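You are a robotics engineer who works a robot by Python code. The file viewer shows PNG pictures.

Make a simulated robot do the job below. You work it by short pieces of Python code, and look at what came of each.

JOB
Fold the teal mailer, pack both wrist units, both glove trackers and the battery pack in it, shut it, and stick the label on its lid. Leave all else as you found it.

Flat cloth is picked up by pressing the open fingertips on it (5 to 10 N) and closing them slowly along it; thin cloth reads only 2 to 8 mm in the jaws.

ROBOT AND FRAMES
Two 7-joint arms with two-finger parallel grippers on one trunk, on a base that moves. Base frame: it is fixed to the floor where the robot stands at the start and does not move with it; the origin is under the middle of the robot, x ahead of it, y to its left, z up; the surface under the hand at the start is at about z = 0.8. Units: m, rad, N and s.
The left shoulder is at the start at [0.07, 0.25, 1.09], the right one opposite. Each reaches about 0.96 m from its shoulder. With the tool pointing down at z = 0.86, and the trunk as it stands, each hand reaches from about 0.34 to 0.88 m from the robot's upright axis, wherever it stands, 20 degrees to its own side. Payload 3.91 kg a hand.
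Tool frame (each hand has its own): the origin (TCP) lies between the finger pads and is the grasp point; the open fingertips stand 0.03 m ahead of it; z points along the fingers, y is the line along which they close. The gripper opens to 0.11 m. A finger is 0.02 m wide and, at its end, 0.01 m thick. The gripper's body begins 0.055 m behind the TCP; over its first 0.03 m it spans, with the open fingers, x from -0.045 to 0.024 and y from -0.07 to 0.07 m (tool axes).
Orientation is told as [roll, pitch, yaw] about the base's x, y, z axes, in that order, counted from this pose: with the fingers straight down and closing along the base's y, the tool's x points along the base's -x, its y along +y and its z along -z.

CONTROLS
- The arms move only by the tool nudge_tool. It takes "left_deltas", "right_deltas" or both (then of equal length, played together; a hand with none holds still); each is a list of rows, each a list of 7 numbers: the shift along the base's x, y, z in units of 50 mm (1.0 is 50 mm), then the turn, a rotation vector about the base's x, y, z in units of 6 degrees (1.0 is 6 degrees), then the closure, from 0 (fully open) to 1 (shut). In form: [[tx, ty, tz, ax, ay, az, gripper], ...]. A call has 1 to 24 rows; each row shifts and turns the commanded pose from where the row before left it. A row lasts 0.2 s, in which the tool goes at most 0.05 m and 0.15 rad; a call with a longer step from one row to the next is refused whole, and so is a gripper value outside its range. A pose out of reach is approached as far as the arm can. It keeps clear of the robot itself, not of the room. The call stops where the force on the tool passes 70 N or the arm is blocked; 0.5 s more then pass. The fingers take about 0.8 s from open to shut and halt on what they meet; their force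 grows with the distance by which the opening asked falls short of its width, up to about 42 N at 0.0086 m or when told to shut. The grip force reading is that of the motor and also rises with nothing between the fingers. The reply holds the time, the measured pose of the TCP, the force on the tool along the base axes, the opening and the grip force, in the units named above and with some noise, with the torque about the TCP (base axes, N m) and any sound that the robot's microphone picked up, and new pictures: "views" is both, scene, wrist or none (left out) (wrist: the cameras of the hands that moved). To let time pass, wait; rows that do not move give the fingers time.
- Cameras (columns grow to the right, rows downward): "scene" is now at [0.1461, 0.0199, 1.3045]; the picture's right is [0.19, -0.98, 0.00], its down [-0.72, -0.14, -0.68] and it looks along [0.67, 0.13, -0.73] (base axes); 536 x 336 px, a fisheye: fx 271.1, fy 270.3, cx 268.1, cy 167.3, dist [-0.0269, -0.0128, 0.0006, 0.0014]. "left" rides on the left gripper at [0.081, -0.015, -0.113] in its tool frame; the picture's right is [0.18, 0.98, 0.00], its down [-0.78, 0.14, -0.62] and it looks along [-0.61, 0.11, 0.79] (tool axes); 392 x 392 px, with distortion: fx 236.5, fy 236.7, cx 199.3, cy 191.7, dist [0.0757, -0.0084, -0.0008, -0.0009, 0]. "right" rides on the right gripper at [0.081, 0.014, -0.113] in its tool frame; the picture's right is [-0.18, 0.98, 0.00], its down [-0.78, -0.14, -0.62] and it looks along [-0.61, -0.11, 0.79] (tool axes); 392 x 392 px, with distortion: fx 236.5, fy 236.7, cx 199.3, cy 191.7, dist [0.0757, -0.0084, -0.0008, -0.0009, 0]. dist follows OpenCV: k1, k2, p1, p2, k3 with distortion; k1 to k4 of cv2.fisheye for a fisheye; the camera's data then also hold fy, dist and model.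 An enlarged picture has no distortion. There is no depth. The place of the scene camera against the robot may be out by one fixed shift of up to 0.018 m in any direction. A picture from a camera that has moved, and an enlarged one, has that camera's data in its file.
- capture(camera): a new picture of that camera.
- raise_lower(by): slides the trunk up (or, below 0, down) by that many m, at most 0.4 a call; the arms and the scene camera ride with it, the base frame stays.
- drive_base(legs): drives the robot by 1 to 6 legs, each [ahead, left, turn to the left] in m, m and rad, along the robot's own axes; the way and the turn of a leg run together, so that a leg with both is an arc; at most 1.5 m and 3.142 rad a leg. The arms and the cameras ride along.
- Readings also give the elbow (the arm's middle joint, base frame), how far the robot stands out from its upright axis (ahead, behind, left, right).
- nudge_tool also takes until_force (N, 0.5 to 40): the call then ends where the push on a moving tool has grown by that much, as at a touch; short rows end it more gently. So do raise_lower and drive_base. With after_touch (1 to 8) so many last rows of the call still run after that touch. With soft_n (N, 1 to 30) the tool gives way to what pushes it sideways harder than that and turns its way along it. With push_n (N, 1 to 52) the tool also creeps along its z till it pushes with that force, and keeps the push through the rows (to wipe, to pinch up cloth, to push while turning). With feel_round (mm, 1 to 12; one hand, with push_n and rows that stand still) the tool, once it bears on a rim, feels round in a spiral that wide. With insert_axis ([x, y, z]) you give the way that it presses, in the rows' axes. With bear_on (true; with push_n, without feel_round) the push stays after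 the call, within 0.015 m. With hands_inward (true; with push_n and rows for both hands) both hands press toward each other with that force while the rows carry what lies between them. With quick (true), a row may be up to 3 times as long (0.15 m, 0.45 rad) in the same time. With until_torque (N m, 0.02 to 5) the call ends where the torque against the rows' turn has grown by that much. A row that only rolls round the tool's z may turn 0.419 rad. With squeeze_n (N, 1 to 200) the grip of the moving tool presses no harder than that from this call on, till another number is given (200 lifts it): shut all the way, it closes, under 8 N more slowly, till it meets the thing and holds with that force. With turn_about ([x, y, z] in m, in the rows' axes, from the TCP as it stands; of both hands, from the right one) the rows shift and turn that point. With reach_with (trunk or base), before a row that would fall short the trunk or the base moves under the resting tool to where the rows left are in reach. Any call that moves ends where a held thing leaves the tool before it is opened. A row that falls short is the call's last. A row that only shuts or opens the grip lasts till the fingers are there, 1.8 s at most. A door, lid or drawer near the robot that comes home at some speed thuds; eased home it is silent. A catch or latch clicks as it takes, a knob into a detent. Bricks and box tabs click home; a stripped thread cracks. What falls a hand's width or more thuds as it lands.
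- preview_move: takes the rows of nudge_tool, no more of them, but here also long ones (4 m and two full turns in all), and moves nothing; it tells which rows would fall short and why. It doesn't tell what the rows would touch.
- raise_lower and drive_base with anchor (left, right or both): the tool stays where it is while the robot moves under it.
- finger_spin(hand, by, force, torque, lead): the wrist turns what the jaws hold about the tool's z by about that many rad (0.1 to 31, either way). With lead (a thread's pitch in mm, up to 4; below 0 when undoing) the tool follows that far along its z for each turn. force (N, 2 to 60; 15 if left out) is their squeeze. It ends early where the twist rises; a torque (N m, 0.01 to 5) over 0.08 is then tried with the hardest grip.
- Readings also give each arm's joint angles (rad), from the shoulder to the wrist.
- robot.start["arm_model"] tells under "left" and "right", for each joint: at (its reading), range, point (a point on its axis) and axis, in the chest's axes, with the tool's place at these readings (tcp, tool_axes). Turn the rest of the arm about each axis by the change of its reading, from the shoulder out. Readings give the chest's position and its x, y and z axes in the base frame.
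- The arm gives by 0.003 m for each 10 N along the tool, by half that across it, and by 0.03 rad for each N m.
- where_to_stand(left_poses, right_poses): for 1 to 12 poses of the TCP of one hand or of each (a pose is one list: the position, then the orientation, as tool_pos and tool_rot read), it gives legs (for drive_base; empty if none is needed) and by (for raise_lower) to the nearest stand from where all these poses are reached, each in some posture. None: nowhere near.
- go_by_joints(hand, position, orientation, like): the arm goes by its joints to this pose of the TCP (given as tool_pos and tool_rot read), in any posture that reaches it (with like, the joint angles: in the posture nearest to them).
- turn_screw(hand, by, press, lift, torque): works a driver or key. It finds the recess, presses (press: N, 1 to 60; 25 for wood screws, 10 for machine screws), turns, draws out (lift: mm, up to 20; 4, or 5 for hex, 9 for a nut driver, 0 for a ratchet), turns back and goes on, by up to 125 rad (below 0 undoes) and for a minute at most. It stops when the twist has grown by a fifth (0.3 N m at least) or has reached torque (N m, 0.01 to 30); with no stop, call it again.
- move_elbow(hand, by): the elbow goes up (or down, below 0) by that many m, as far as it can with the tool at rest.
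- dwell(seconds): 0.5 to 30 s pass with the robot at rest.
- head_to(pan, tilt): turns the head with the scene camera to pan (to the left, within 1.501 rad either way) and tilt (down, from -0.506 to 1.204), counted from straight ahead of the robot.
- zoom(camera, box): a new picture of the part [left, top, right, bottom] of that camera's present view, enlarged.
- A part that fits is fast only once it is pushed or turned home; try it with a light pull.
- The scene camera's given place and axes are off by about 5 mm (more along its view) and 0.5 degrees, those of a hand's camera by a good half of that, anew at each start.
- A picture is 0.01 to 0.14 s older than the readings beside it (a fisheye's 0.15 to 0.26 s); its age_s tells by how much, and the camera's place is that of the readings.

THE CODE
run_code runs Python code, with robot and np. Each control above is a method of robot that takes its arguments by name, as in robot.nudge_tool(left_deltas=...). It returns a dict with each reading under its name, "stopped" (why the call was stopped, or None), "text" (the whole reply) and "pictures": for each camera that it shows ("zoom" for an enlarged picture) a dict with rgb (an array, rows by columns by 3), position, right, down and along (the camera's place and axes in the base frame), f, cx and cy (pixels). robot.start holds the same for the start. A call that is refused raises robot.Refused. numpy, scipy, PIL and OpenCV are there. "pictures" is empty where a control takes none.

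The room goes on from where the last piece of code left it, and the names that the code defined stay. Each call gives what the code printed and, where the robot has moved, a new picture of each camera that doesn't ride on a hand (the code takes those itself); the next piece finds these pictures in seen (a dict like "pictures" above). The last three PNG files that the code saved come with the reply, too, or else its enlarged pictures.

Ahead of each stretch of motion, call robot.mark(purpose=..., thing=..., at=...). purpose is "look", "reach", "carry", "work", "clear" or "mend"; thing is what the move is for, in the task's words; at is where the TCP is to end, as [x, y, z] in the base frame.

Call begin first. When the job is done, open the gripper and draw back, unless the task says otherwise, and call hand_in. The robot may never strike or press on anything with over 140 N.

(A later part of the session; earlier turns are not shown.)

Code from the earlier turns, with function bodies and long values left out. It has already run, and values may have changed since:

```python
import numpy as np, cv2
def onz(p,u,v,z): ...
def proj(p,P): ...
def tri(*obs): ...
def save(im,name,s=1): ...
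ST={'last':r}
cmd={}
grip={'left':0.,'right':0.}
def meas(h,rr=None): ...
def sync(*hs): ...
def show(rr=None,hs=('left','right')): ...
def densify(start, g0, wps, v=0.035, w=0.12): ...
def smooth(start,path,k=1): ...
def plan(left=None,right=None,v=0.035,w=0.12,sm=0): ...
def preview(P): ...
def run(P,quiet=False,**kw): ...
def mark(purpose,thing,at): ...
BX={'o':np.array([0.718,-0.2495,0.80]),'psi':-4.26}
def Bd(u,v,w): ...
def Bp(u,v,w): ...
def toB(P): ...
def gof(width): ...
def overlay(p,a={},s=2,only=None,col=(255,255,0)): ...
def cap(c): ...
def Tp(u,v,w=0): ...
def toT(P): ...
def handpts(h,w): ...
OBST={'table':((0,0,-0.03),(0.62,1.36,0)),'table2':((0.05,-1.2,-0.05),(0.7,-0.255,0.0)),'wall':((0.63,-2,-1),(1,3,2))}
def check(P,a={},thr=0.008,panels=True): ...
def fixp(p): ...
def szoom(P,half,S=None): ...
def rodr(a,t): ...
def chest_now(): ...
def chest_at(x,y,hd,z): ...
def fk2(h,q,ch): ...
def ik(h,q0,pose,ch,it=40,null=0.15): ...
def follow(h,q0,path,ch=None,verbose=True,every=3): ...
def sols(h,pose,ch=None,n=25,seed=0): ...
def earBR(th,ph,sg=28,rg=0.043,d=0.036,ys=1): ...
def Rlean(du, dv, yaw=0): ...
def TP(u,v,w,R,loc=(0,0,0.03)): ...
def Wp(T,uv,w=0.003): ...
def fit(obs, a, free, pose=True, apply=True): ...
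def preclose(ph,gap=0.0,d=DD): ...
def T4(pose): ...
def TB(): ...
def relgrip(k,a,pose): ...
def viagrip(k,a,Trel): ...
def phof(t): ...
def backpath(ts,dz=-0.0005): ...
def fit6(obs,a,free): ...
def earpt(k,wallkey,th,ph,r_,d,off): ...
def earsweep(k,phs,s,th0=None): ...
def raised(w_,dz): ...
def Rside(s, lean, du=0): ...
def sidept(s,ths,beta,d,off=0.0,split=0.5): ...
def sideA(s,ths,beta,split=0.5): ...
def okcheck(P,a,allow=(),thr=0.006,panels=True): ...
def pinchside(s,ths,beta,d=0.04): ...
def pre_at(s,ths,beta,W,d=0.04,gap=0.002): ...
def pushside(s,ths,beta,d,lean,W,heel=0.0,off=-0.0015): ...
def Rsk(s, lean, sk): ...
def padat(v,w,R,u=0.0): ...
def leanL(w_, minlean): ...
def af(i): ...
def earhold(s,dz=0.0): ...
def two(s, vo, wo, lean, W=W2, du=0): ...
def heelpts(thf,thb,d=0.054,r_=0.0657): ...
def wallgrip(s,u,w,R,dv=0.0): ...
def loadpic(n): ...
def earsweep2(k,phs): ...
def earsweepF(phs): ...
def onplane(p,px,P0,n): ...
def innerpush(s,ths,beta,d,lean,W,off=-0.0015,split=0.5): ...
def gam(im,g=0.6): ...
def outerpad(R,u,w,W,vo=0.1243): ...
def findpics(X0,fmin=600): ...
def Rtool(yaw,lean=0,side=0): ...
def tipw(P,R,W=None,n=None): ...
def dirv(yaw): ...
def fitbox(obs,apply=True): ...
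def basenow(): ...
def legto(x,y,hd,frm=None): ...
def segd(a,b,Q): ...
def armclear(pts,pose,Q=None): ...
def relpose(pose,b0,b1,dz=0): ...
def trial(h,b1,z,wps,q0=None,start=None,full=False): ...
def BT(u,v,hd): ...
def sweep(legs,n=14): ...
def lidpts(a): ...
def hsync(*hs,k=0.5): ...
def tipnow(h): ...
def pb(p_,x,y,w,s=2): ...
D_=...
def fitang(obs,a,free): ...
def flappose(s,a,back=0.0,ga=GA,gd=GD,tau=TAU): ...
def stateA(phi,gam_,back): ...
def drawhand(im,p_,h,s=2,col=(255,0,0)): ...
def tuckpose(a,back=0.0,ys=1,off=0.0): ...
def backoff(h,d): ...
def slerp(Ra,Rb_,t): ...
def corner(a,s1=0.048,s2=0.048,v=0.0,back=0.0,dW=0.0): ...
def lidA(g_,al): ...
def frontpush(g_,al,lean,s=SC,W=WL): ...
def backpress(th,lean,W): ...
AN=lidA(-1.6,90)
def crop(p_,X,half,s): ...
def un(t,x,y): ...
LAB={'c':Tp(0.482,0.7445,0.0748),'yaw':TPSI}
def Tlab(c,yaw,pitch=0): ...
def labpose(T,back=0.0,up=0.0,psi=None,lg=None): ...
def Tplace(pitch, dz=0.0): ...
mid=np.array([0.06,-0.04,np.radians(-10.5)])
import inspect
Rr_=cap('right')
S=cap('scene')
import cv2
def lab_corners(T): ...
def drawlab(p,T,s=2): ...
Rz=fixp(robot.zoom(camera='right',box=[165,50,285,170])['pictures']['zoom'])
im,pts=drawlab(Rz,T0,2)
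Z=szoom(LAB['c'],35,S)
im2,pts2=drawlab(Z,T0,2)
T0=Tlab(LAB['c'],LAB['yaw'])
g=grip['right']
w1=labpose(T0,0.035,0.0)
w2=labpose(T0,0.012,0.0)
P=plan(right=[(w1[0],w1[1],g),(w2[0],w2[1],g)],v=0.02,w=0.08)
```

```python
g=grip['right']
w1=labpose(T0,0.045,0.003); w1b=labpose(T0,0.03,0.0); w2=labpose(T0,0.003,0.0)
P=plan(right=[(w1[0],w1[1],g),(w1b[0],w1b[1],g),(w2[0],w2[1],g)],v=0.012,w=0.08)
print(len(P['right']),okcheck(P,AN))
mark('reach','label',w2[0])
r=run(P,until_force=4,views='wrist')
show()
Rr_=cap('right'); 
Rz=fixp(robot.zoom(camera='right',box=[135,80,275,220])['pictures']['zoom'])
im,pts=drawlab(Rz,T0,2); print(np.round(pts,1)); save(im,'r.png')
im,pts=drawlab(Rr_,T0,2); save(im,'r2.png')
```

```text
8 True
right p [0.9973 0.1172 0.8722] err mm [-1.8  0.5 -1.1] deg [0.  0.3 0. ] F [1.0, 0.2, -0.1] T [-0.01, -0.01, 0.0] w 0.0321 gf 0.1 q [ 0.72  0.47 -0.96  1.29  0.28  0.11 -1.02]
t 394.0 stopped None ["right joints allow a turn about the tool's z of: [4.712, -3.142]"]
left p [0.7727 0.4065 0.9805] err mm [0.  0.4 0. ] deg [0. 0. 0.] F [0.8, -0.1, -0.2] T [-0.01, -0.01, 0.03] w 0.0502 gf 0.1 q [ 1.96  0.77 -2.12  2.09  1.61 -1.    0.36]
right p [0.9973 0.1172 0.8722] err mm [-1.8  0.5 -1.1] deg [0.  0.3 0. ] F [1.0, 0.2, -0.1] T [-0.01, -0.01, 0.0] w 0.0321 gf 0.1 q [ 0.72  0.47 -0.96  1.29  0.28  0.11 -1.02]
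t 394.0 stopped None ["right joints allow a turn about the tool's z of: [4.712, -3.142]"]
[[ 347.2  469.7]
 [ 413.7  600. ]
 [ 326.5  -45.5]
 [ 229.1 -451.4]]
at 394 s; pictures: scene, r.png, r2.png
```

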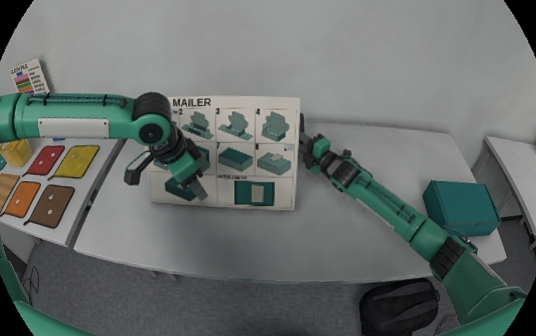

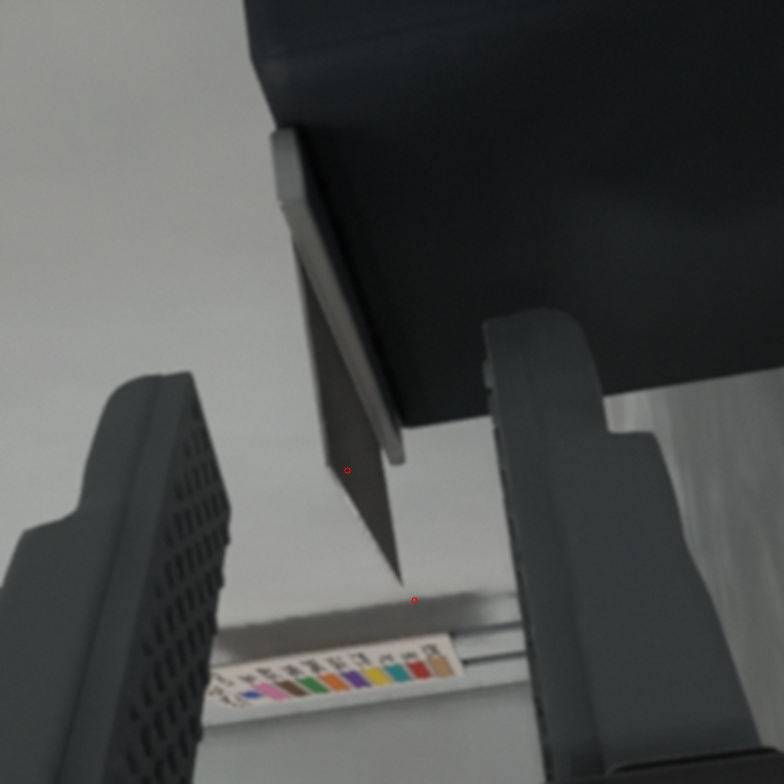

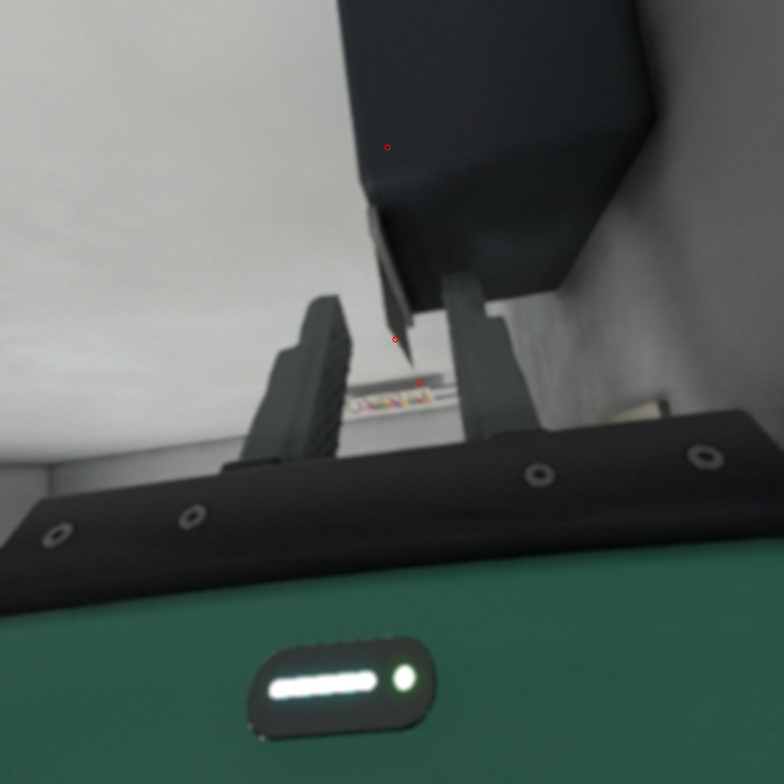

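```python
from scipy.spatial.transform import Rotation as Ro
pn,Rn=meas('right')
print(pn,Rn)
def toolR(rpy): return Ro.from_euler('xyz',rpy).as_matrix()@np.diag([-1,1,-1])
print(toolR(ST['last']['right_tool_rot']))
po=np.array([0.955,0.0911,0.9028]); Rold=toolR([-1.392,0.002,2.124])
M=Rold@Rn.T
old=dict(Rz); 
old['position']=po+M@(np.array(Rz['position'])-pn)
for k in ('right','down','along'): old[k]=M@np.array(Rz[k])
old['f']=778.1; old['cx']=112.5; old['cy']=458.1
if 'fy' in old: old['fy']=778.1
Told=Tlab(LAB['c']+np.array([0,0,0.0015]),LAB['yaw'])
print([np.round(np.array(proj(old,c)).ravel()*2+0.5,1) for c in lab_corners(Told)])
print({k:v for k,v in Rz.items() if k!='rgb'})
for nm,a,b in [('FR',(340,462),(328,465)),('FL',(314,680),(403,587)),('barR',(307,210),(283,203))]:
    X=tri((old,(a[0]-.5)/2,(a[1]-.5)/2),(Rz,(b[0]-.5)/2,(b[1]-.5)/2))
    print(nm,X, toT(X[0]) if isinstance(X,tuple) else toT(X))
for z in (0.873,0.874,0.875):
    print(z,toT(onz(old,339.5/2,461.5/2,z)),toT(onz(old,313.5/2,679.5/2,z)))
print('tip',toT(tipnow('right')))
```

```text
[0.9973 0.1172 0.8722] [[ 5.27114019e-01 -4.80741997e-03  8.49780971e-01]
 [-8.49789274e-01  5.48255827e-04  5.27122271e-01]
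 [-2.99999550e-03 -9.99988294e-01 -3.79630059e-03]]
[[ 5.27114019e-01 -4.80741997e-03  8.49780971e-01]
 [-8.49789274e-01  5.48255827e-04  5.27122271e-01]
 [-2.99999550e-03 -9.99988294e-01 -3.79630059e-03]]
[array([364.7, 477.9]), array([330.9, 693.8]), array([158.5,  84.1]), array([ 125.7, -330.7])]
{'position': array([ 0.9421, -0.0109,  0.8587]), 'right': array([-0.0988,  0.1521, -0.9834]), 'down': array([-0.9304,  0.3363,  0.1454]), 'along': array([0.3528, 0.9293, 0.1083]), 'f': 666.9, 'cx': 180.0, 'cy': 310.9, 'age_s': 0.014}
FR (array([1.01145537, 0.11900672, 0.87618105]), [0.0011745730301509244, 0.0011745730301510058]) [0.42471849 0.70841394 0.07618105]
FL (array([1.02751795, 0.19840455, 0.8756736 ]), [0.0008089812408278488, 0.0008089812408279504]) [0.42646707 0.78940137 0.0756736 ]
barR (array([1.03074977, 0.09861971, 0.87518114]), [0.0009386165745410876, 0.0009386165745409916]) [0.44731818 0.69176587 0.07518114]
0.873 [0.43510555 0.7274675  0.073     ] [0.43494518 0.8124891  0.073     ]
0.874 [0.43257132 0.72223471 0.074     ] [0.4324153  0.80494751 0.074     ]
0.875 [0.43003709 0.71700192 0.075     ] [0.42988543 0.79740592 0.075     ]
tip [0.43339694 0.72420731 0.07208611]
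at 394 s; pictures: none, as the robot has not moved
```

```python
LAB['c']=Tp(0.483,0.7460,0.0753); T0=Tlab(LAB['c'],LAB['yaw'])
pn,Rn=meas('right')
tipT=Tp(0.4362,0.7275,0.0756)
d=tipT-tipnow('right'); print(d)
p1=cmd['right'][0]+d; R1=cmd['right'][1]
mark('reach','label',p1)
P=plan(right=[(p1,R1,gof(0.016))],v=0.004,w=0.08)
r=run(P,until_force=4,quiet=True)
print(r['stopped'],toT(tipnow('right')),r['right_ft_force'],r['right_gripper_width'])
r=robot.nudge_tool(right_deltas=[[0,0,0,0,0,0,1.0]],squeeze_n=30); ST['last']=r; grip['right']=1.0
show(hs=('right',))
Rr_=cap('right'); 
Rz=fixp(robot.zoom(camera='right',box=[135,80,275,220])['pictures']['zoom'])
im,pts=drawlab(Rz,T0,2); print(np.round(pts,1)); save(im,'r.png')
```

```text
[0.00334184 0.00274427 0.00351389]
None [0.43707837 0.72690161 0.07747611] [0.1, 0.1, 0.6] 0.0164
right p [1.0019 0.1206 0.8767] err mm [-0.5  1.2 -0.1] deg [-0.1  0.3  0. ] F [0.6, 0.7, -0.7] T [0.01, 0.01, 0.08] w 0.0003 gf 38.2 q [ 0.72  0.46 -0.97  1.29  0.28  0.1  -1.02]
t 395.6 stopped None ["right joints allow a turn about the tool's z of: [4.887, -3.316]"]
[[ 353.6  476.9]
 [ 417.1  605.5]
 [ 328.8  -47.9]
 [ 233.1 -461. ]]
at 396 s; pictures: scene, r.png
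```

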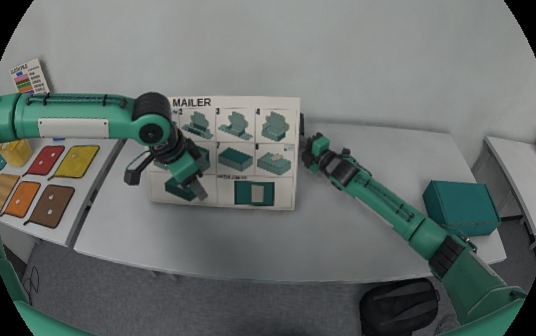

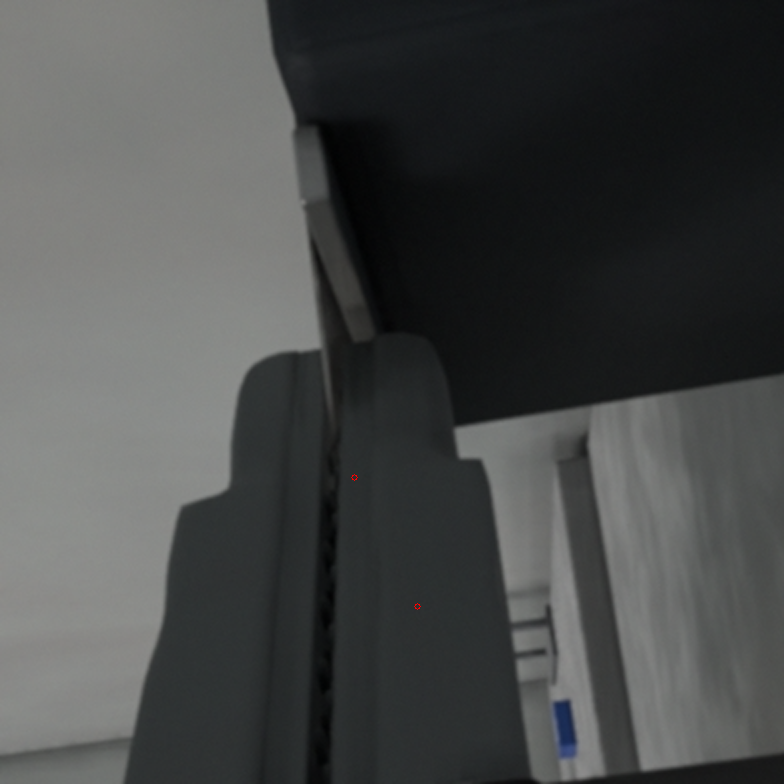

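```python
pn,Rn=meas('right')
GRASP=dict(p=pn.copy(),R=Rn.copy(),T=T0.copy())
Ttool=np.eye(4); Ttool[:3,:3]=Rn; Ttool[:3,3]=pn
LIN=np.linalg.inv(Ttool)@T0   # label in tool
LIN[1,3]=0.0
print(np.round(LIN,4))
p0,R0=cmd['right']
def Td(u,v,w): return Tp(u,v,w)-Tp(0,0,0)
w1=p0+Td(-0.004,0,0.015)
P=plan(right=[(w1,R0,1.0)],v=0.005)
mark('carry','label',w1)
r=run(P,until_force=8,views='wrist')
Rr_=cap('right'); 
Rz=fixp(robot.zoom(camera='right',box=[115,20,275,180])['pictures']['zoom'])
def labnow():
    p,R=meas('right'); T=np.eye(4); T[:3,:3]=R; T[:3,3]=p; return T@LIN
im,pts=drawlab(Rz,labnow(),2); print(np.round(pts,1)); save(im,'r.png')
```

```text
[[ 0.6693 -0.743  -0.001   0.0175]
 [-0.0042 -0.0025 -1.      0.    ]
 [ 0.743   0.6693 -0.0048  0.0757]
 [ 0.      0.      0.      1.    ]]
right p [0.9977 0.1211 0.892 ] err mm [-0.8  1.   0.2] deg [-0.1  0.2  0. ] F [-0.7, 0.5, 0.0] T [0.01, 0.0, -0.05] w 0.0002 gf 37.8 q [ 0.73  0.48 -0.96  1.34  0.28  0.07 -1.01]
t 396.8 stopped None ["right joints allow a turn about the tool's z of: [4.887, -3.316]"]
[[ 400.9  705.7]
 [ 459.3  818.6]
 [ 383.1  244.9]
 [ 297.3 -117.9]]
at 397 s; pictures: scene, r.png
```

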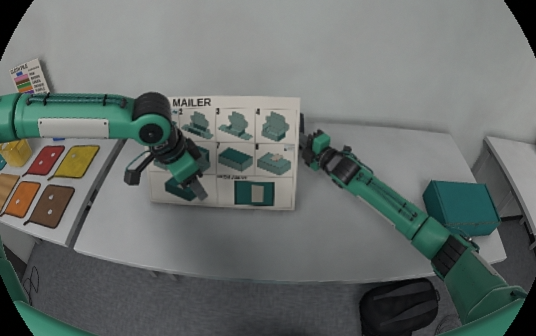

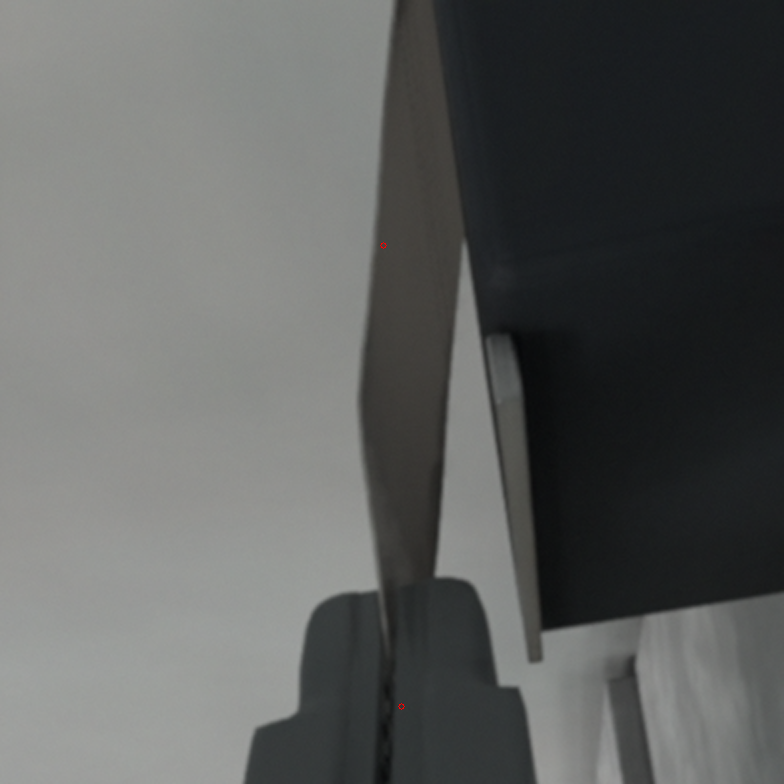

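```python
p0,R0=cmd['right']
w1=p0+Td(-0.02,-0.008,0.035); w2=p0+Td(-0.035,-0.035,0.075)
P=plan(right=[(w1,R0,1.0),(w2,R0,1.0)],v=0.01)
print(okcheck(P,AN))
mark('carry','label',w2)
r=run(P,until_force=8,views='wrist')
Rr_=cap('right'); 
im,pts=drawlab(Rr_,labnow(),2); print(np.round(pts,1)); save(im,'r.png')
S=cap('scene'); Z=szoom(labnow()[:3,3],40,S); im2,pts2=drawlab(Z,labnow(),2); save(im2,'z.png')
```

```text
True
right p [0.9574 0.0904 0.9669] err mm [-0.5 -1.5  0.1] deg [-0.1  0.2  0. ] F [-0.2, -0.2, 0.3] T [-0.01, -0.03, -0.03] w 0.0002 gf 37.9 q [ 0.74  0.65 -0.93  1.61  0.32 -0.09 -0.95]
t 400.9 stopped None ["right joints allow a turn about the tool's z of: [5.236, -4.363]"]
[[397.8 343.1]
 [420.2 385.6]
 [388.2 146.7]
 [352.  -13.2]]
at 401 s; pictures: scene, r.png, z.png
```

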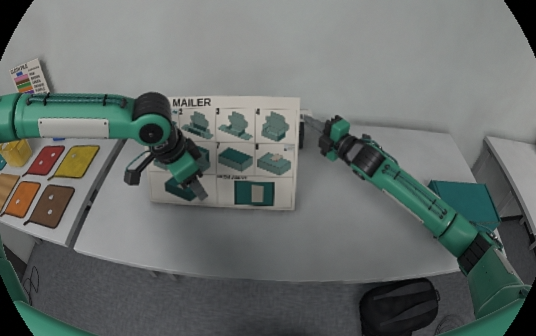

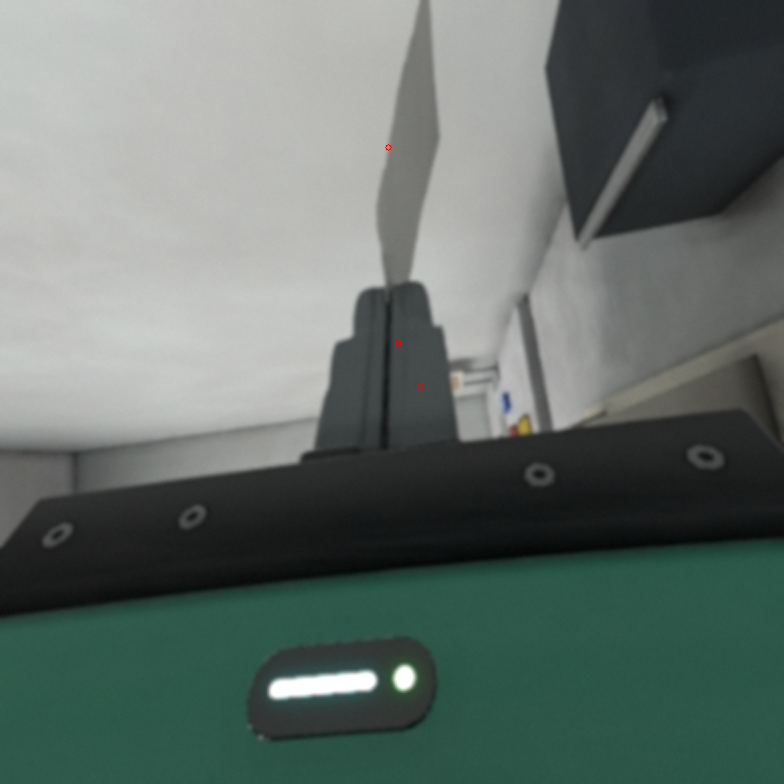

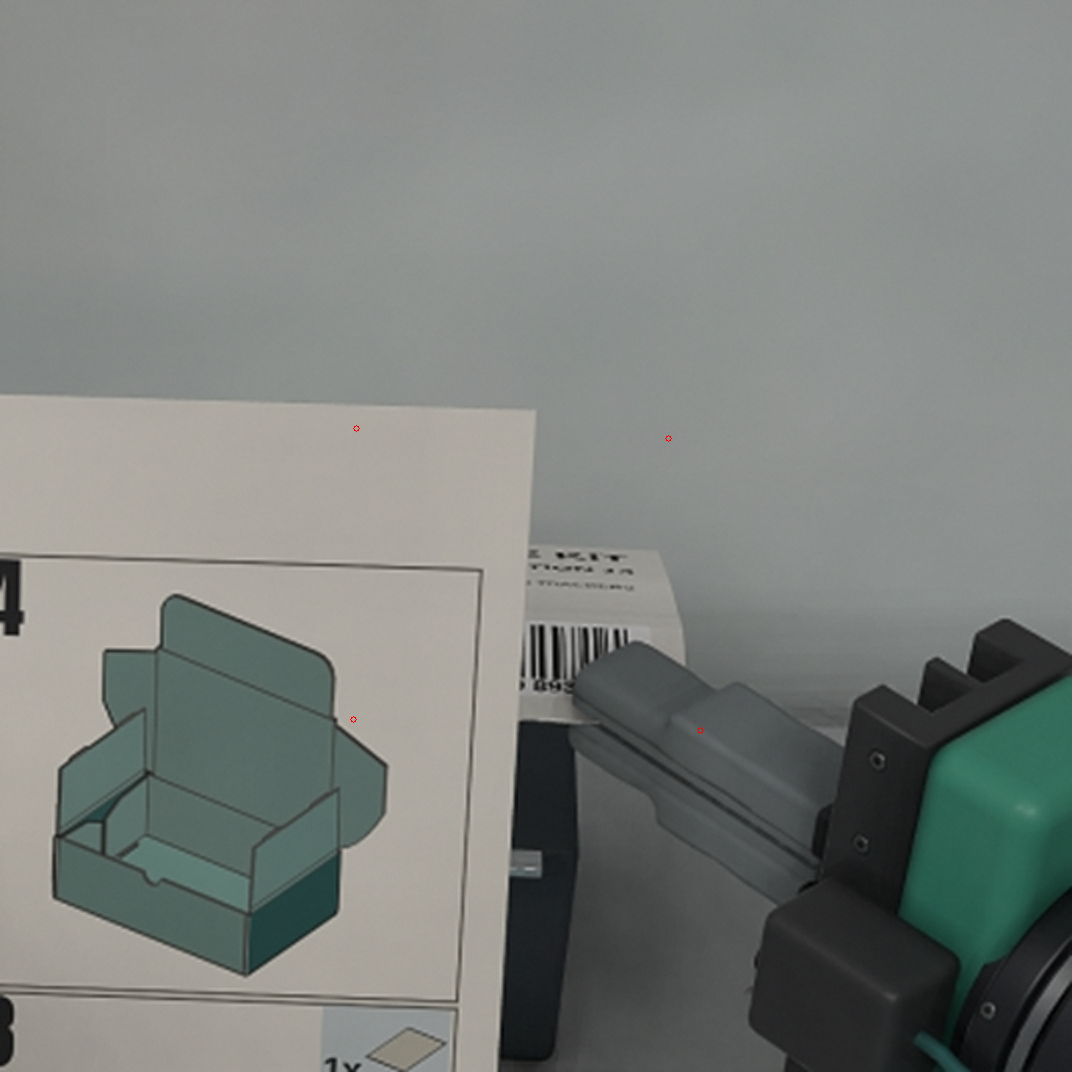

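```python
from scipy.optimize import least_squares
def labpts(T,a,L=(0.04,0.04,0.04)):
    # returns stations (4) x (right,left) in base; a = cumulative droop angles (deg) of the 3 segments
    x=-0.06; z=0; out=[]
    out.append([(T@np.array([x,s*0.0385,z,1]))[:3] for s in (-1,1)])
    for ai,l in zip(a,L):
        x+=l*np.cos(np.radians(ai)); z-=l*np.sin(np.radians(ai))
        out.append([(T@np.array([x,s*0.0385,z,1]))[:3] for s in (-1,1)])
    return np.array(out)
Rz=fixp(robot.zoom(camera='right',box=[130,0,290,160])['pictures']['zoom'])
Tn=labnow()
def drawl(p,pts,s=2):
    im=cv2.resize(p['rgb'],None,fx=s,fy=s,interpolation=cv2.INTER_CUBIC).copy()
    for q in pts.reshape(-1,3):
        q=np.array(proj(p,q)).ravel()[:2]*s+(s-1)/2
        cv2.circle(im,(int(round(q[0])),int(round(q[1]))),3,(255,0,0),1)
    return im
pts=labpts(Tn,(0,13,18))
save(drawl(Rz,pts),'r.png'); save(drawl(Z,pts),'z.png')
print(OBST.keys()); 
for k,v in OBST.items(): print(k,v)
print(D_,mid)
```

```text
dict_keys(['table', 'table2', 'wall', 'card1', 'printer', 'card_0', 'card_1', 'card_2', 'card_3', 'card_4', 'card_5', 'card_6', 'card_7', 'card_8', 'cloth', 'basket', 'cardrib0', 'cardrib1', 'cardrib2', 'cardrib3', 'cardrib4', 'cardrib5', 'bar'])
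table ((0, 0, -0.03), (0.616, 1.352, 0))
table2 ((0.04, -1.2, -0.05), (0.7, -0.243, 0.003))
wall ((0.625, -2, -1), (1, 3, 2))
card1 ((0.2, 0.708, 0), (0.4, 1.137, 0.01))
printer ((0.453, 0.684, 0), (0.566, 0.803, 0.074))
card_0 ((0.2, 0.708, 0.0), (0.22633333333333333, 1.137, 0.029777777777777778))
card_1 ((0.21633333333333335, 0.708, 0.029777777777777778), (0.24266666666666664, 1.137, 0.059555555555555556))
card_2 ((0.2326666666666667, 0.708, 0.059555555555555556), (0.259, 1.137, 0.08933333333333333))
card_3 ((0.249, 0.708, 0.08933333333333333), (0.2753333333333333, 1.137, 0.11911111111111111))
card_4 ((0.2653333333333333, 0.708, 0.11911111111111111), (0.29166666666666663, 1.137, 0.1488888888888889))
card_5 ((0.2816666666666667, 0.708, 0.1488888888888889), (0.308, 1.137, 0.17866666666666667))
card_6 ((0.298, 0.708, 0.17866666666666667), (0.3243333333333333, 1.137, 0.20844444444444446))
card_7 ((0.31433333333333335, 0.708, 0.20844444444444446), (0.3406666666666667, 1.137, 0.23822222222222222))
card_8 ((0.33066666666666666, 0.708, 0.23822222222222222), (0.357, 1.137, 0.268))
cloth ((0, 1.378, -0.02), (0.62, 2.6, 0.027))
basket ((0.255, 1.89, 0), (0.48, 2.08, 0.15))
cardrib0 ((0.21, 0.8, 0.0), (0.4, 1.05, 0.044333333333333336))
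cardrib1 ((0.2345, 0.8, 0.044333333333333336), (0.39216666666666666, 1.05, 0.08866666666666667))
cardrib2 ((0.259, 0.8, 0.08866666666666667), (0.38433333333333336, 1.05, 0.133))
cardrib3 ((0.2835, 0.8, 0.133), (0.3765, 1.05, 0.17733333333333334))
cardrib4 ((0.308, 0.8, 0.17733333333333334), (0.3686666666666667, 1.05, 0.22166666666666668))
cardrib5 ((0.3325, 0.8, 0.22166666666666668), (0.36083333333333334, 1.05, 0.266))
bar ((0.449, 0.694, 0.07), (0.456, 0.795, 0.074))
[ 0.035      -0.222      -0.19594148] [ 0.06       -0.04       -0.18325957]
at 401 s; pictures: r.png, z.png
```

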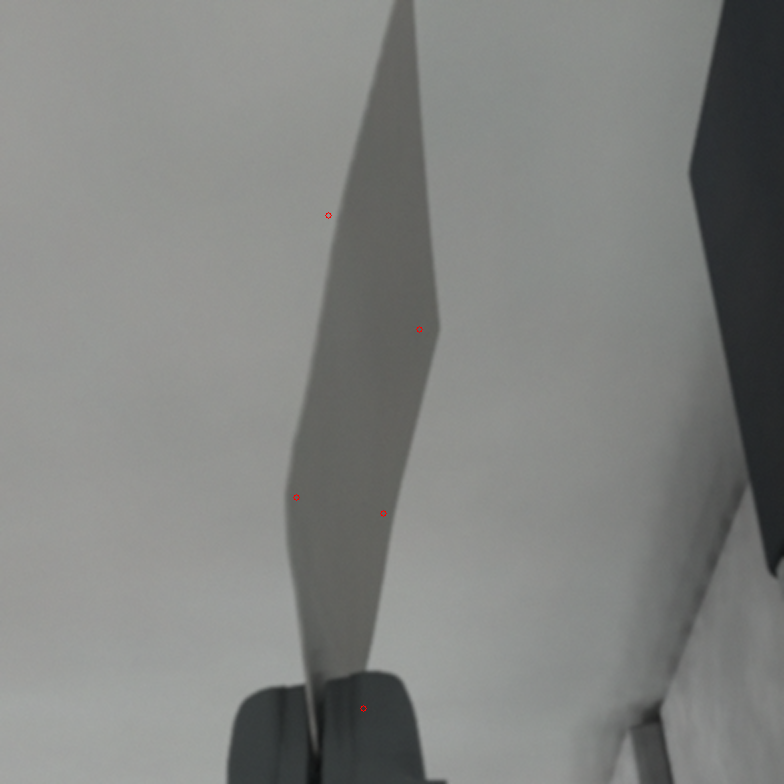

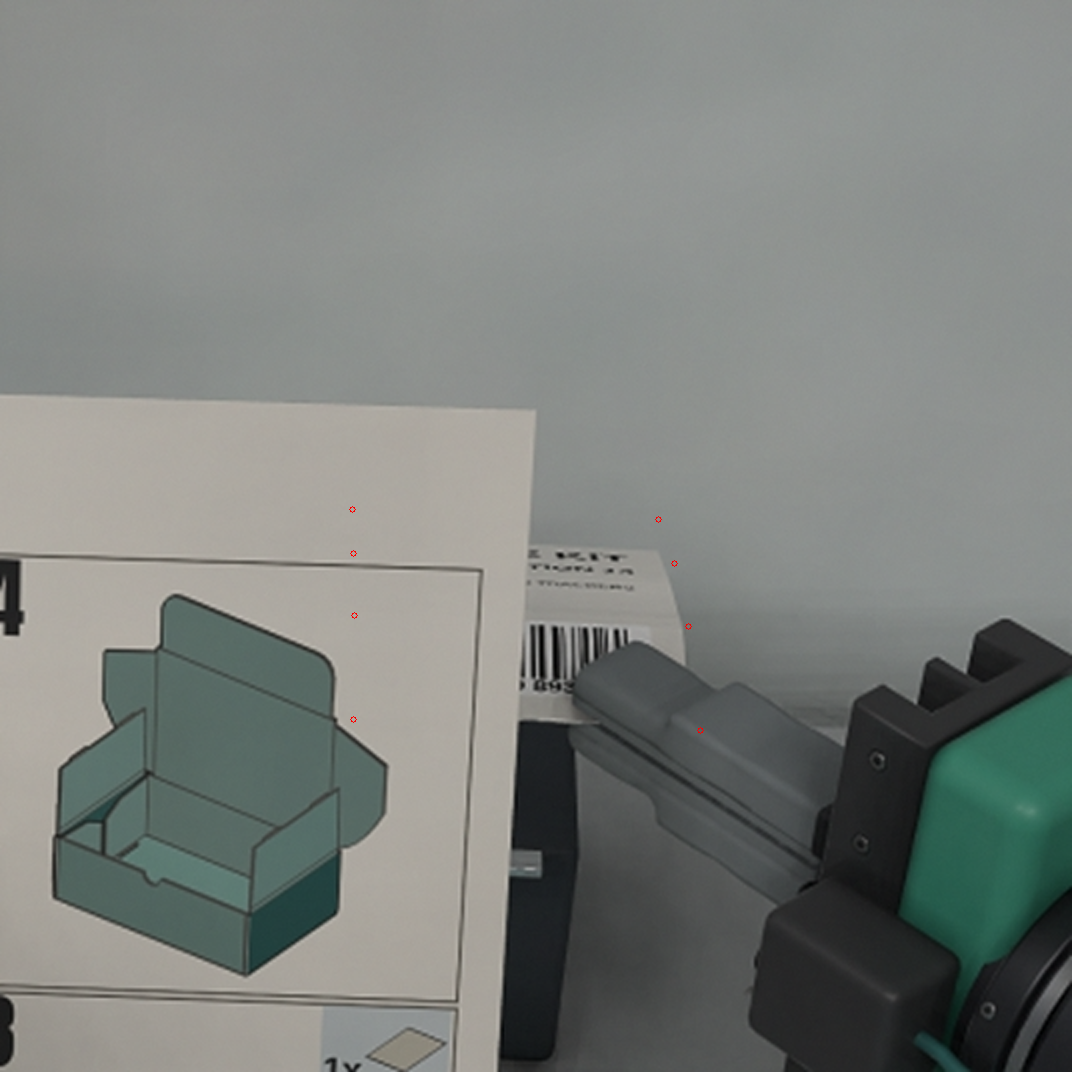

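```python
b0=basenow(); print(b0)
l1=legto(*mid); l2=legto(*D_,frm=mid); print(l1,l2)
print(sweep([l1,l2]))
for h in ('left','right'):
    for bb in (mid,D_):
        p,R=relpose(cmd[h],b0,bb)[:2]; print(h,toT(p))
e=np.array(ST['last']['right_elbow']); print('elbow',toT(e),toT(relpose((e,np.eye(3)),b0,D_)[0]))
def handfor(T):
    M=T@np.linalg.inv(LIN); return M[:3,3],M[:3,:3]
print(Tplace(8,0), toB(Tplace(8,0)[:3,3]))
wps=[handfor(Tplace(0,0.06))+(1.0,),handfor(Tplace(0,0.03))+(1.0,),handfor(Tplace(8,0.003))+(1.0,)]
try:
    print(trial('right',D_,1.19,wps))
except Exception as ex:
    import traceback; traceback.print_exc()
```

```text
[ 0.2423  0.3107 -0.121 ]
[-0.12706869741059032, -0.3743364790013725, -0.06225957145940461] [0.00974899517162472, -0.18345138162400973, -0.012681904933213084]
end [ 0.035 -0.222 -0.196] {'backpack': 0.044, 'edge': 0.374, 'left arm-card': 0.158, 'left': (0.087, ('f+', 'card_3')), 'right arm-card': 0.087, 'right': (0.031, ('wrist', 'iR'))}
{'backpack': np.float64(0.044193866673592486), 'edge': np.float64(0.37382497887585614), 'left arm-card': np.float64(0.15833885915173218), 'left': (0.087, ('f+', 'card_3')), 'right arm-card': np.float64(0.08685288315155362), 'right': (0.031, ('wrist', 'iR'))}
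left [0.03228866 0.53945764 0.1805    ]
left [0.04185036 0.34935284 0.1805    ]
right [0.25250806 0.24871385 0.16681389]
right [0.25836497 0.0558397  0.16681389]
elbow [-0.045447    0.29267762  0.158     ] [-0.19109242 -0.29101613  0.158     ]
[[ 0.96505875  0.22420094  0.13563016  0.67168297]
 [-0.22201903  0.97454294 -0.03120274 -0.38022063]
 [-0.1391731   0.          0.99026807  0.88515039]
 [ 0.          0.          0.          1.        ]] [-0.00041608 -0.02        0.08515039]
(np.float64(7.768756028572374e-08), np.float64(0.6349303323061712), np.float64(0.6349303323061712), array([ 0.3201444 ,  0.5850184 , -0.77253224,  1.95726174,  0.14791665,
       -0.31847244, -0.97938347]), array([-0.28934875, -0.26383314,  0.07085206]), np.float64(0.46352584980609096))
at 401 s; pictures: none, as the robot has not moved
```

```python
pe=relpose(cmd['right'],b0,D_)[0]
mark('carry','label',pe)
r=robot.drive_base(legs=[l1,l2]); ST['last']=r
sync('left','right')
print(r['stopped'],basenow()); show()
S=cap('scene'); save(S['rgb'],'s.png',2)
Z=szoom(Bp(0.02,-0.03,0.09),62,S); save(drawl(Z,labpts(labnow(),(0,17,21))),'z.png')
```

```text
None [ 0.03   -0.2164 -0.202 ]
left p [ 0.5692 -0.1609  0.9806] err mm [0. 0. 0.] deg [0. 0. 0.] F [-0.5, 0.2, 0.3] T [0.01, 0.0, -0.02] w 0.0502 gf 0.0 q [ 1.96  0.77 -2.12  2.09  1.62 -1.    0.36]
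right p [ 0.7277 -0.4893  0.9682] err mm [0. 0. 0.] deg [0. 0. 0.] F [-0.4, -0.6, -0.9] T [-0.02, -0.02, -0.01] w 0.0002 gf 38.1 q [ 0.73  0.65 -0.92  1.61  0.31 -0.09 -0.95]
t 404.9 stopped None []
at 405 s; pictures: scene, s.png, z.png
```

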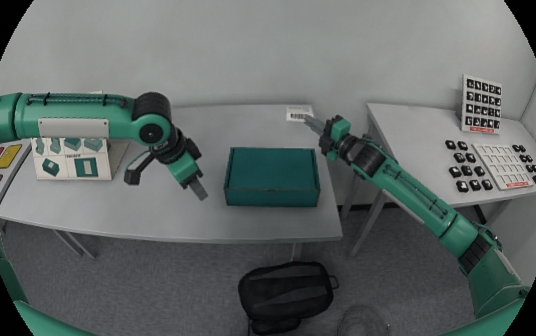

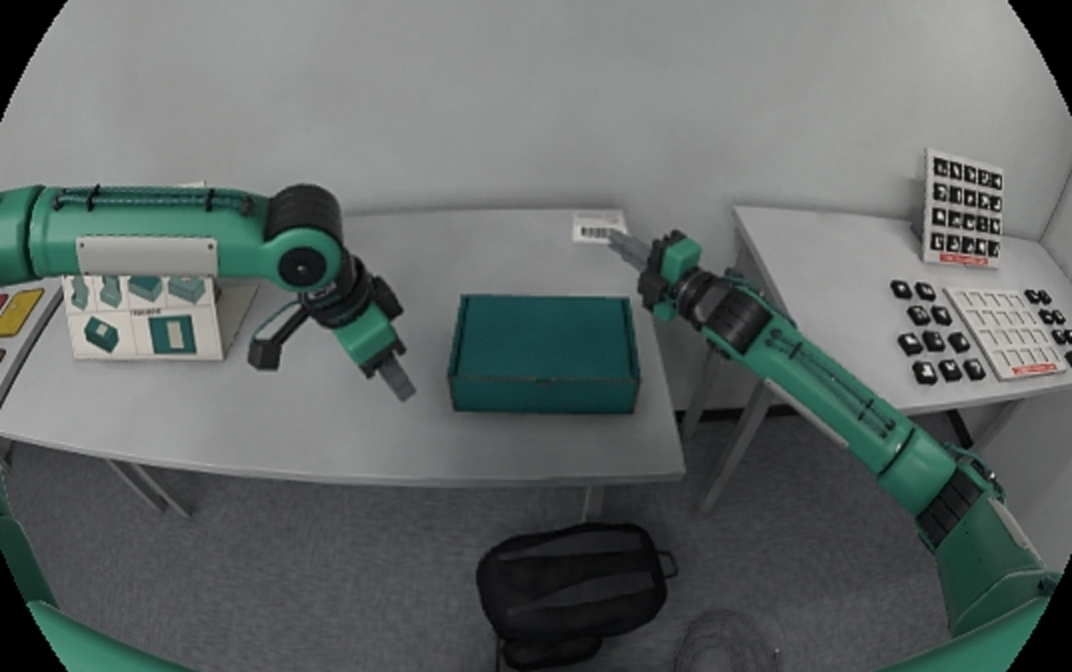

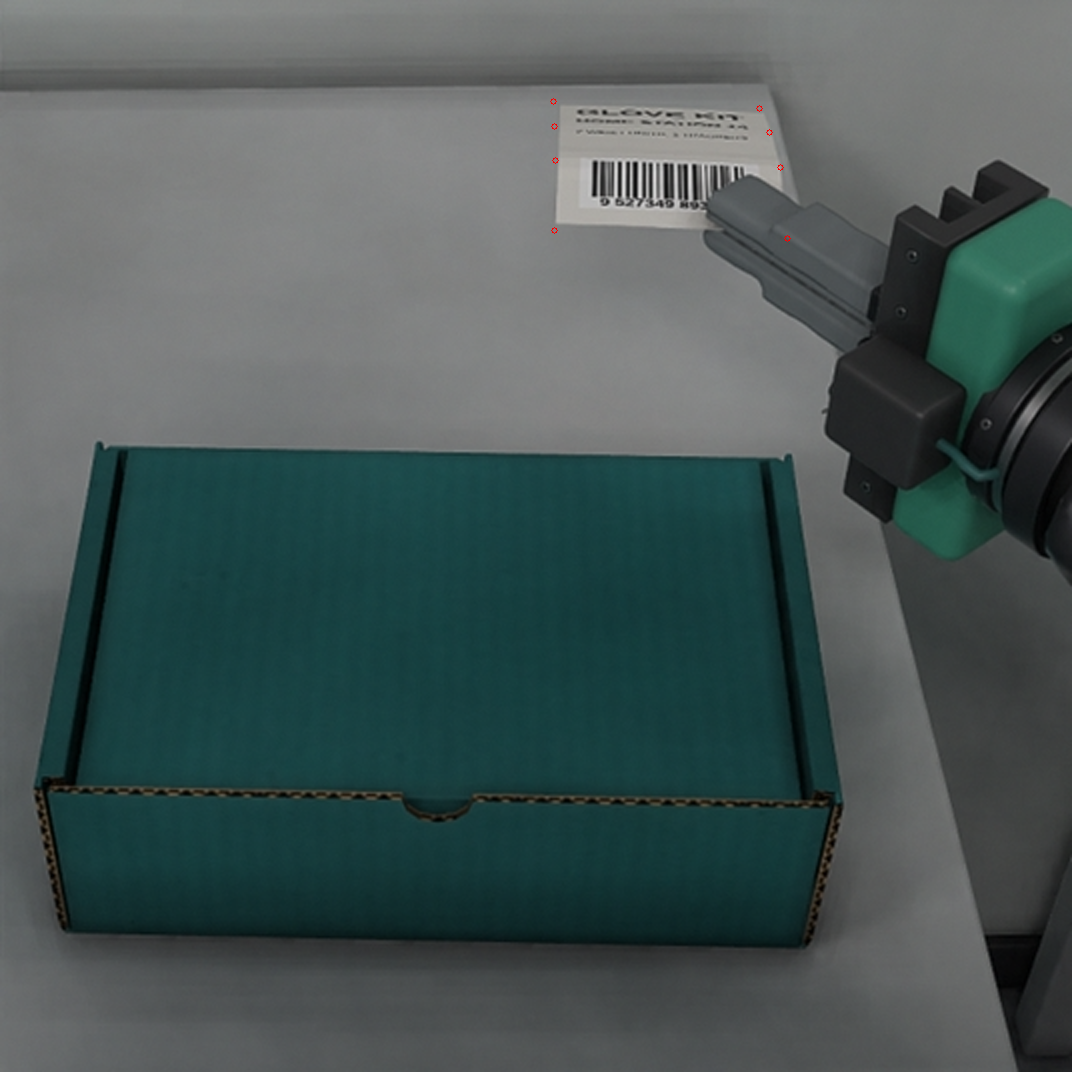

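```python
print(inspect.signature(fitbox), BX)
BXold={k:(v.copy() if hasattr(v,'copy') else v) for k,v in BX.items()}
obs=[(Z,(-0.0798,0.1235,0.0757),(35,783),2),(Z,(-0.0798,-0.1227,0.0757),(843,800),2),(Z,(-0.0798,0.1235,0.002),(64,932),2),(Z,(-0.0798,-0.1227,0.002),(810,947),2),(Z,(0.0798,0.1235,0.078),(98,443),2),(Z,(0.0798,-0.1227,0.078),(791,456),2)]
print(fitbox(obs)); print(BX)
Zc=fixp(robot.zoom(camera='scene',box=[55,135,125,190])['pictures']['zoom']); save(Zc['rgb'],'c.png',2)
Zl=szoom(labnow()[:3,3],24,S); save(drawl(Zl,labpts(labnow(),(0,17,21))),'z.png')
```

```text
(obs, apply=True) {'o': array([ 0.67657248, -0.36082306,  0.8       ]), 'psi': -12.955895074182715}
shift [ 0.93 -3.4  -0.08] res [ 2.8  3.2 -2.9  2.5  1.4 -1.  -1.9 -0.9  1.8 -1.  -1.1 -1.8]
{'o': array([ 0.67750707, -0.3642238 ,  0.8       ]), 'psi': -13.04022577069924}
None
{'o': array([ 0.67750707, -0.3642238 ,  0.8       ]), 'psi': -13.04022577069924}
at 405 s; pictures: c.png, z.png
```

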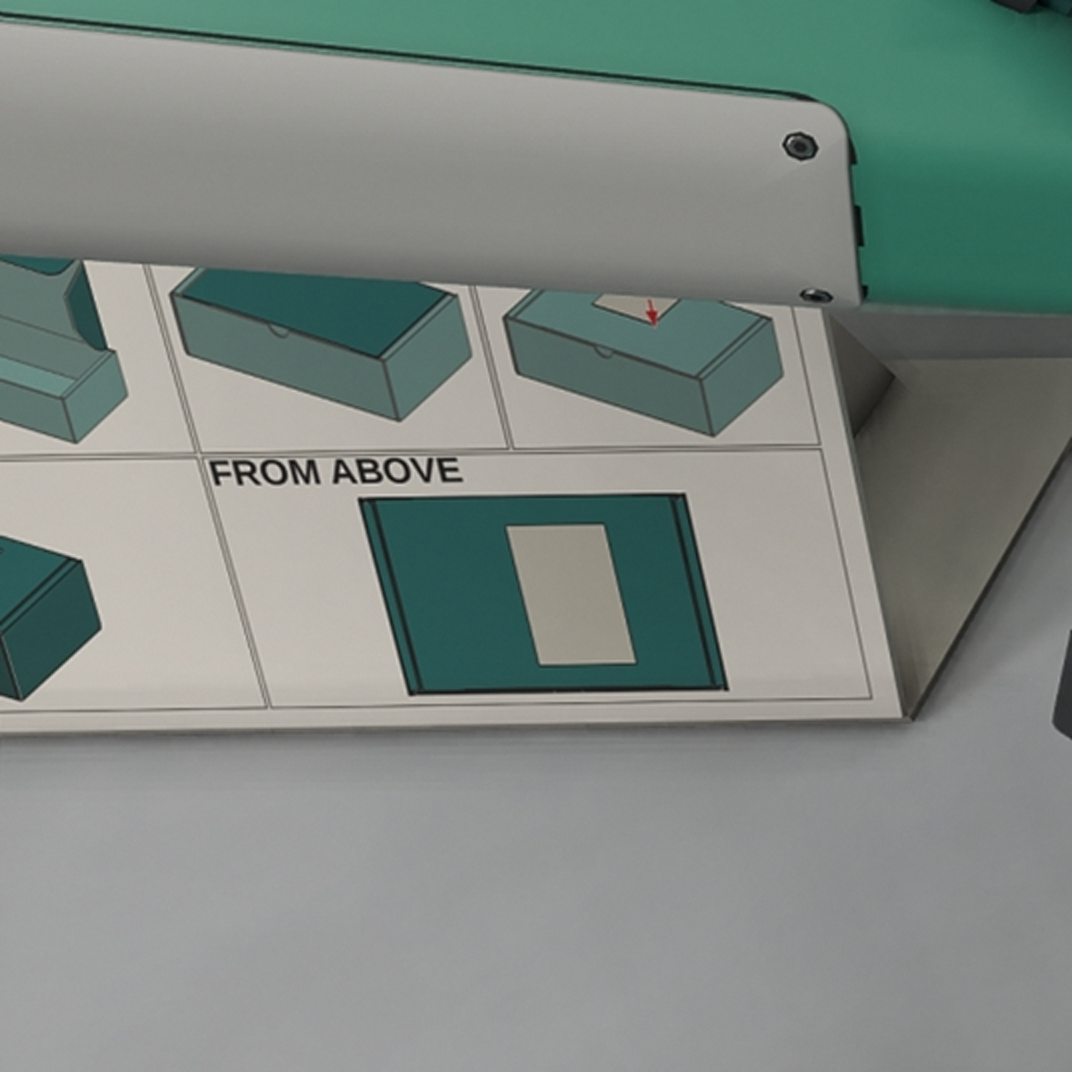

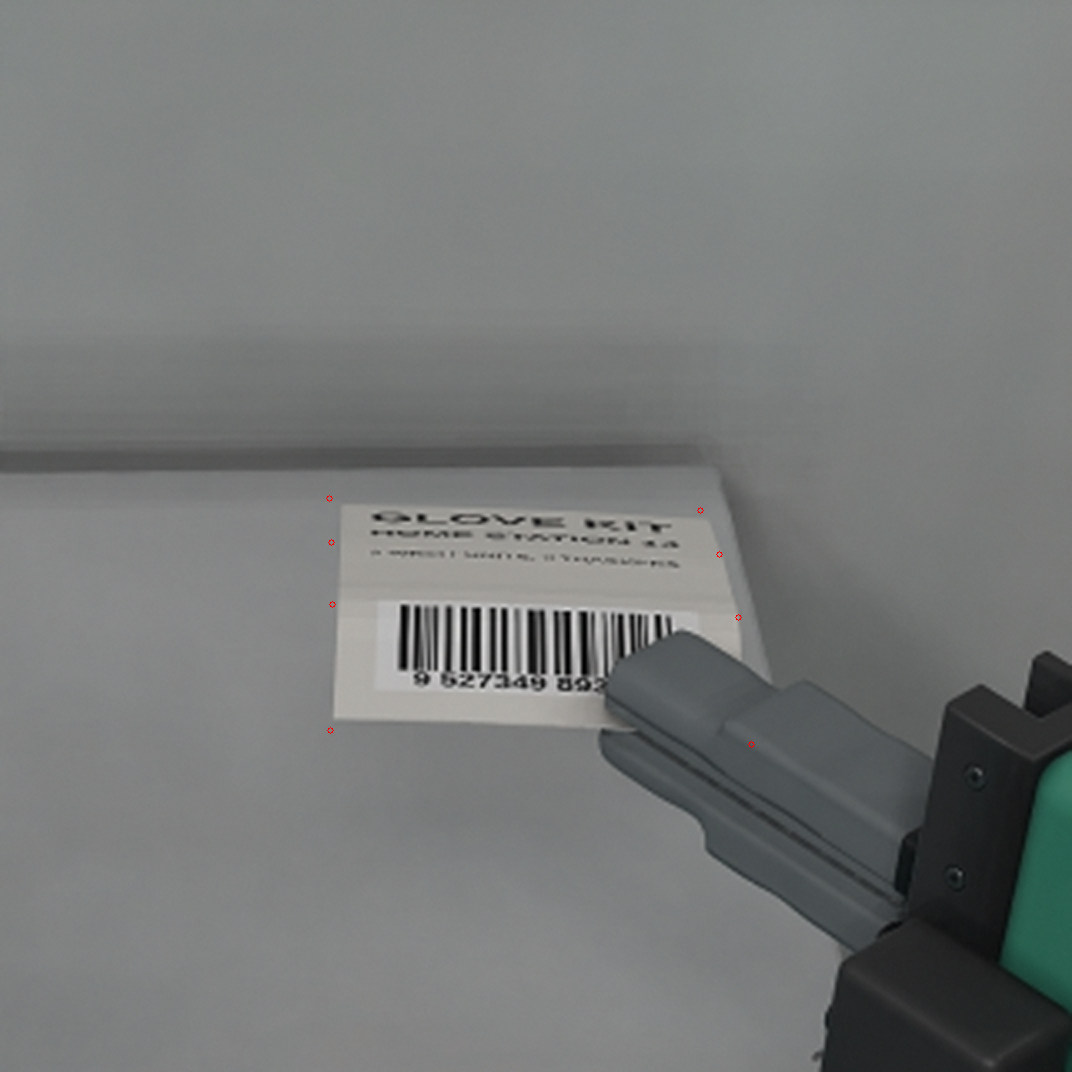

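```python
BX['o']=BX['o']-Bd(0.002,-0.001,0)
psi=BX['psi']
LIN0=LIN.copy()
LIN=LIN0.copy(); LIN[:3,:3]=Ro.from_rotvec([0,0,0]).as_matrix()@LIN0[:3,:3]
DR=(-1,17.5,22.5)
def Tl(pitch,un,wn,v=-0.0195):
    # label frame with its near-edge middle at box (un,v,wn), pitched nose-down
    R=Ro.from_euler('ZY',[psi,pitch],degrees=True).as_matrix()
    T=np.eye(4); T[:3,:3]=R; T[:3,3]=Bp(un,v,wn)+R@np.array([0.06,0,0]); return T
Th=Tl(0,-0.056,0.077+0.027+0.014)
print(np.round([[toB(q) for q in st] for st in labpts(Th,DR)],4))
pR,RR=handfor(Th)
RL=Rtool(psi,0); print(np.round(RL,3))
def Lp(u,v,w,R=None):
    R=RL if R is None else R
    return Bp(u,v,w)-0.03*R[:,2],R
gL=gof(0.03)
pL,_=Lp(0.045,0.01,0.145)
pm=(cmd['right'][0]+pR)/2+np.array([0,0,0.012])
P=plan(left=[((cmd['left'][0]+pL)/2+np.array([0,0,0.01]),slerp(cmd['left'][1],RL,0.5),gof(0.04)),(pL,RL,gL)],right=[(pm,slerp(cmd['right'][1],RR,0.5),1.0),(pR,RR,1.0)],v=0.022,w=0.08,sm=1)
print({k:len(v) for k,v in P.items()}, okcheck(P,AN))
print(check(P,AN,thr=0.03))
bb=basenow()
print(trial('left',bb,1.19,[(pL,RL,gL),Lp(0.05,-0.02,0.077)+(gL,),Lp(-0.05,-0.02,0.074)+(gL,)]))
```

```text
[[[-0.056  -0.058   0.118 ]
  [-0.056   0.019   0.118 ]]

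 [[-0.016  -0.058   0.1187]
  [-0.016   0.019   0.1187]]

 [[ 0.0221 -0.058   0.1067]
  [ 0.0221  0.019   0.1067]]

 [[ 0.0591 -0.058   0.0914]
  [ 0.0591  0.019   0.0914]]]
[[-0.974  0.226  0.   ]
 [ 0.226  0.974  0.   ]
 [ 0.     0.    -1.   ]]
  BAD ('right', 'body', 'sR') [(8, 5), (9, 0), (10, 2)]
  BAD ('right', 'body', 'tR') [(8, 4), (9, 0), (10, 1)]
  BAD ('right', 'body', 'iR') [(8, 5), (9, -1), (10, 0)]
  BAD ('right', 'body', 'front') [(9, 1), (10, 0)]
  BAD ('right', 'body', 'lid') [(9, 4), (10, 5)]
  BAD ('right', 'body', 'tuck') [(9, 6)]
  BAD ('right', 'body', 'eFR') [(9, 4), (10, 1)]
{'left': 12, 'right': 12} False
check 12 rows
   ('right', 'body', 'sR') ((2, 30), '..', (9, 0), '..', (11, 13))
   ('right', 'body', 'tR') ((2, 29), '..', (9, 0), '..', (11, 13))
   ('right', 'body', 'iR') ((2, 30), '..', (9, -1), '..', (11, 13))
   ('right', 'body', 'front') ((4, 28), '..', (10, 0), '..', (11, 8))
   ('right', 'body', 'lid') ((4, 29), '..', (9, 4), '..', (11, 15))
   ('right', 'body', 'dR') ((4, 30), '..', (9, 6), '..', (11, 22))
   ('right', 'body', 'tuck') ((5, 28), '..', (9, 6), '..', (11, 15))
   ('right', 'body', 'eFR') ((5, 27), '..', (10, 1), '..', (11, 12))
   ('right', 'f+', 'front') [(11, 27)]
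   ('right', 'f+', 'lid') [(11, 29)]
None
(np.float64(0.000135206492671761), np.float64(0.3532367402547329), np.float64(0.3532367402547329), array([ 1.48917309,  0.1863783 , -1.71245672,  1.39901379,  1.5209159 ,
       -1.4025914 ,  1.19662639]), array([-0.00645254,  0.49643055,  0.35694059]), np.float64(0.6152362620946679))
at 405 s; pictures: none, as the robot has not moved
```

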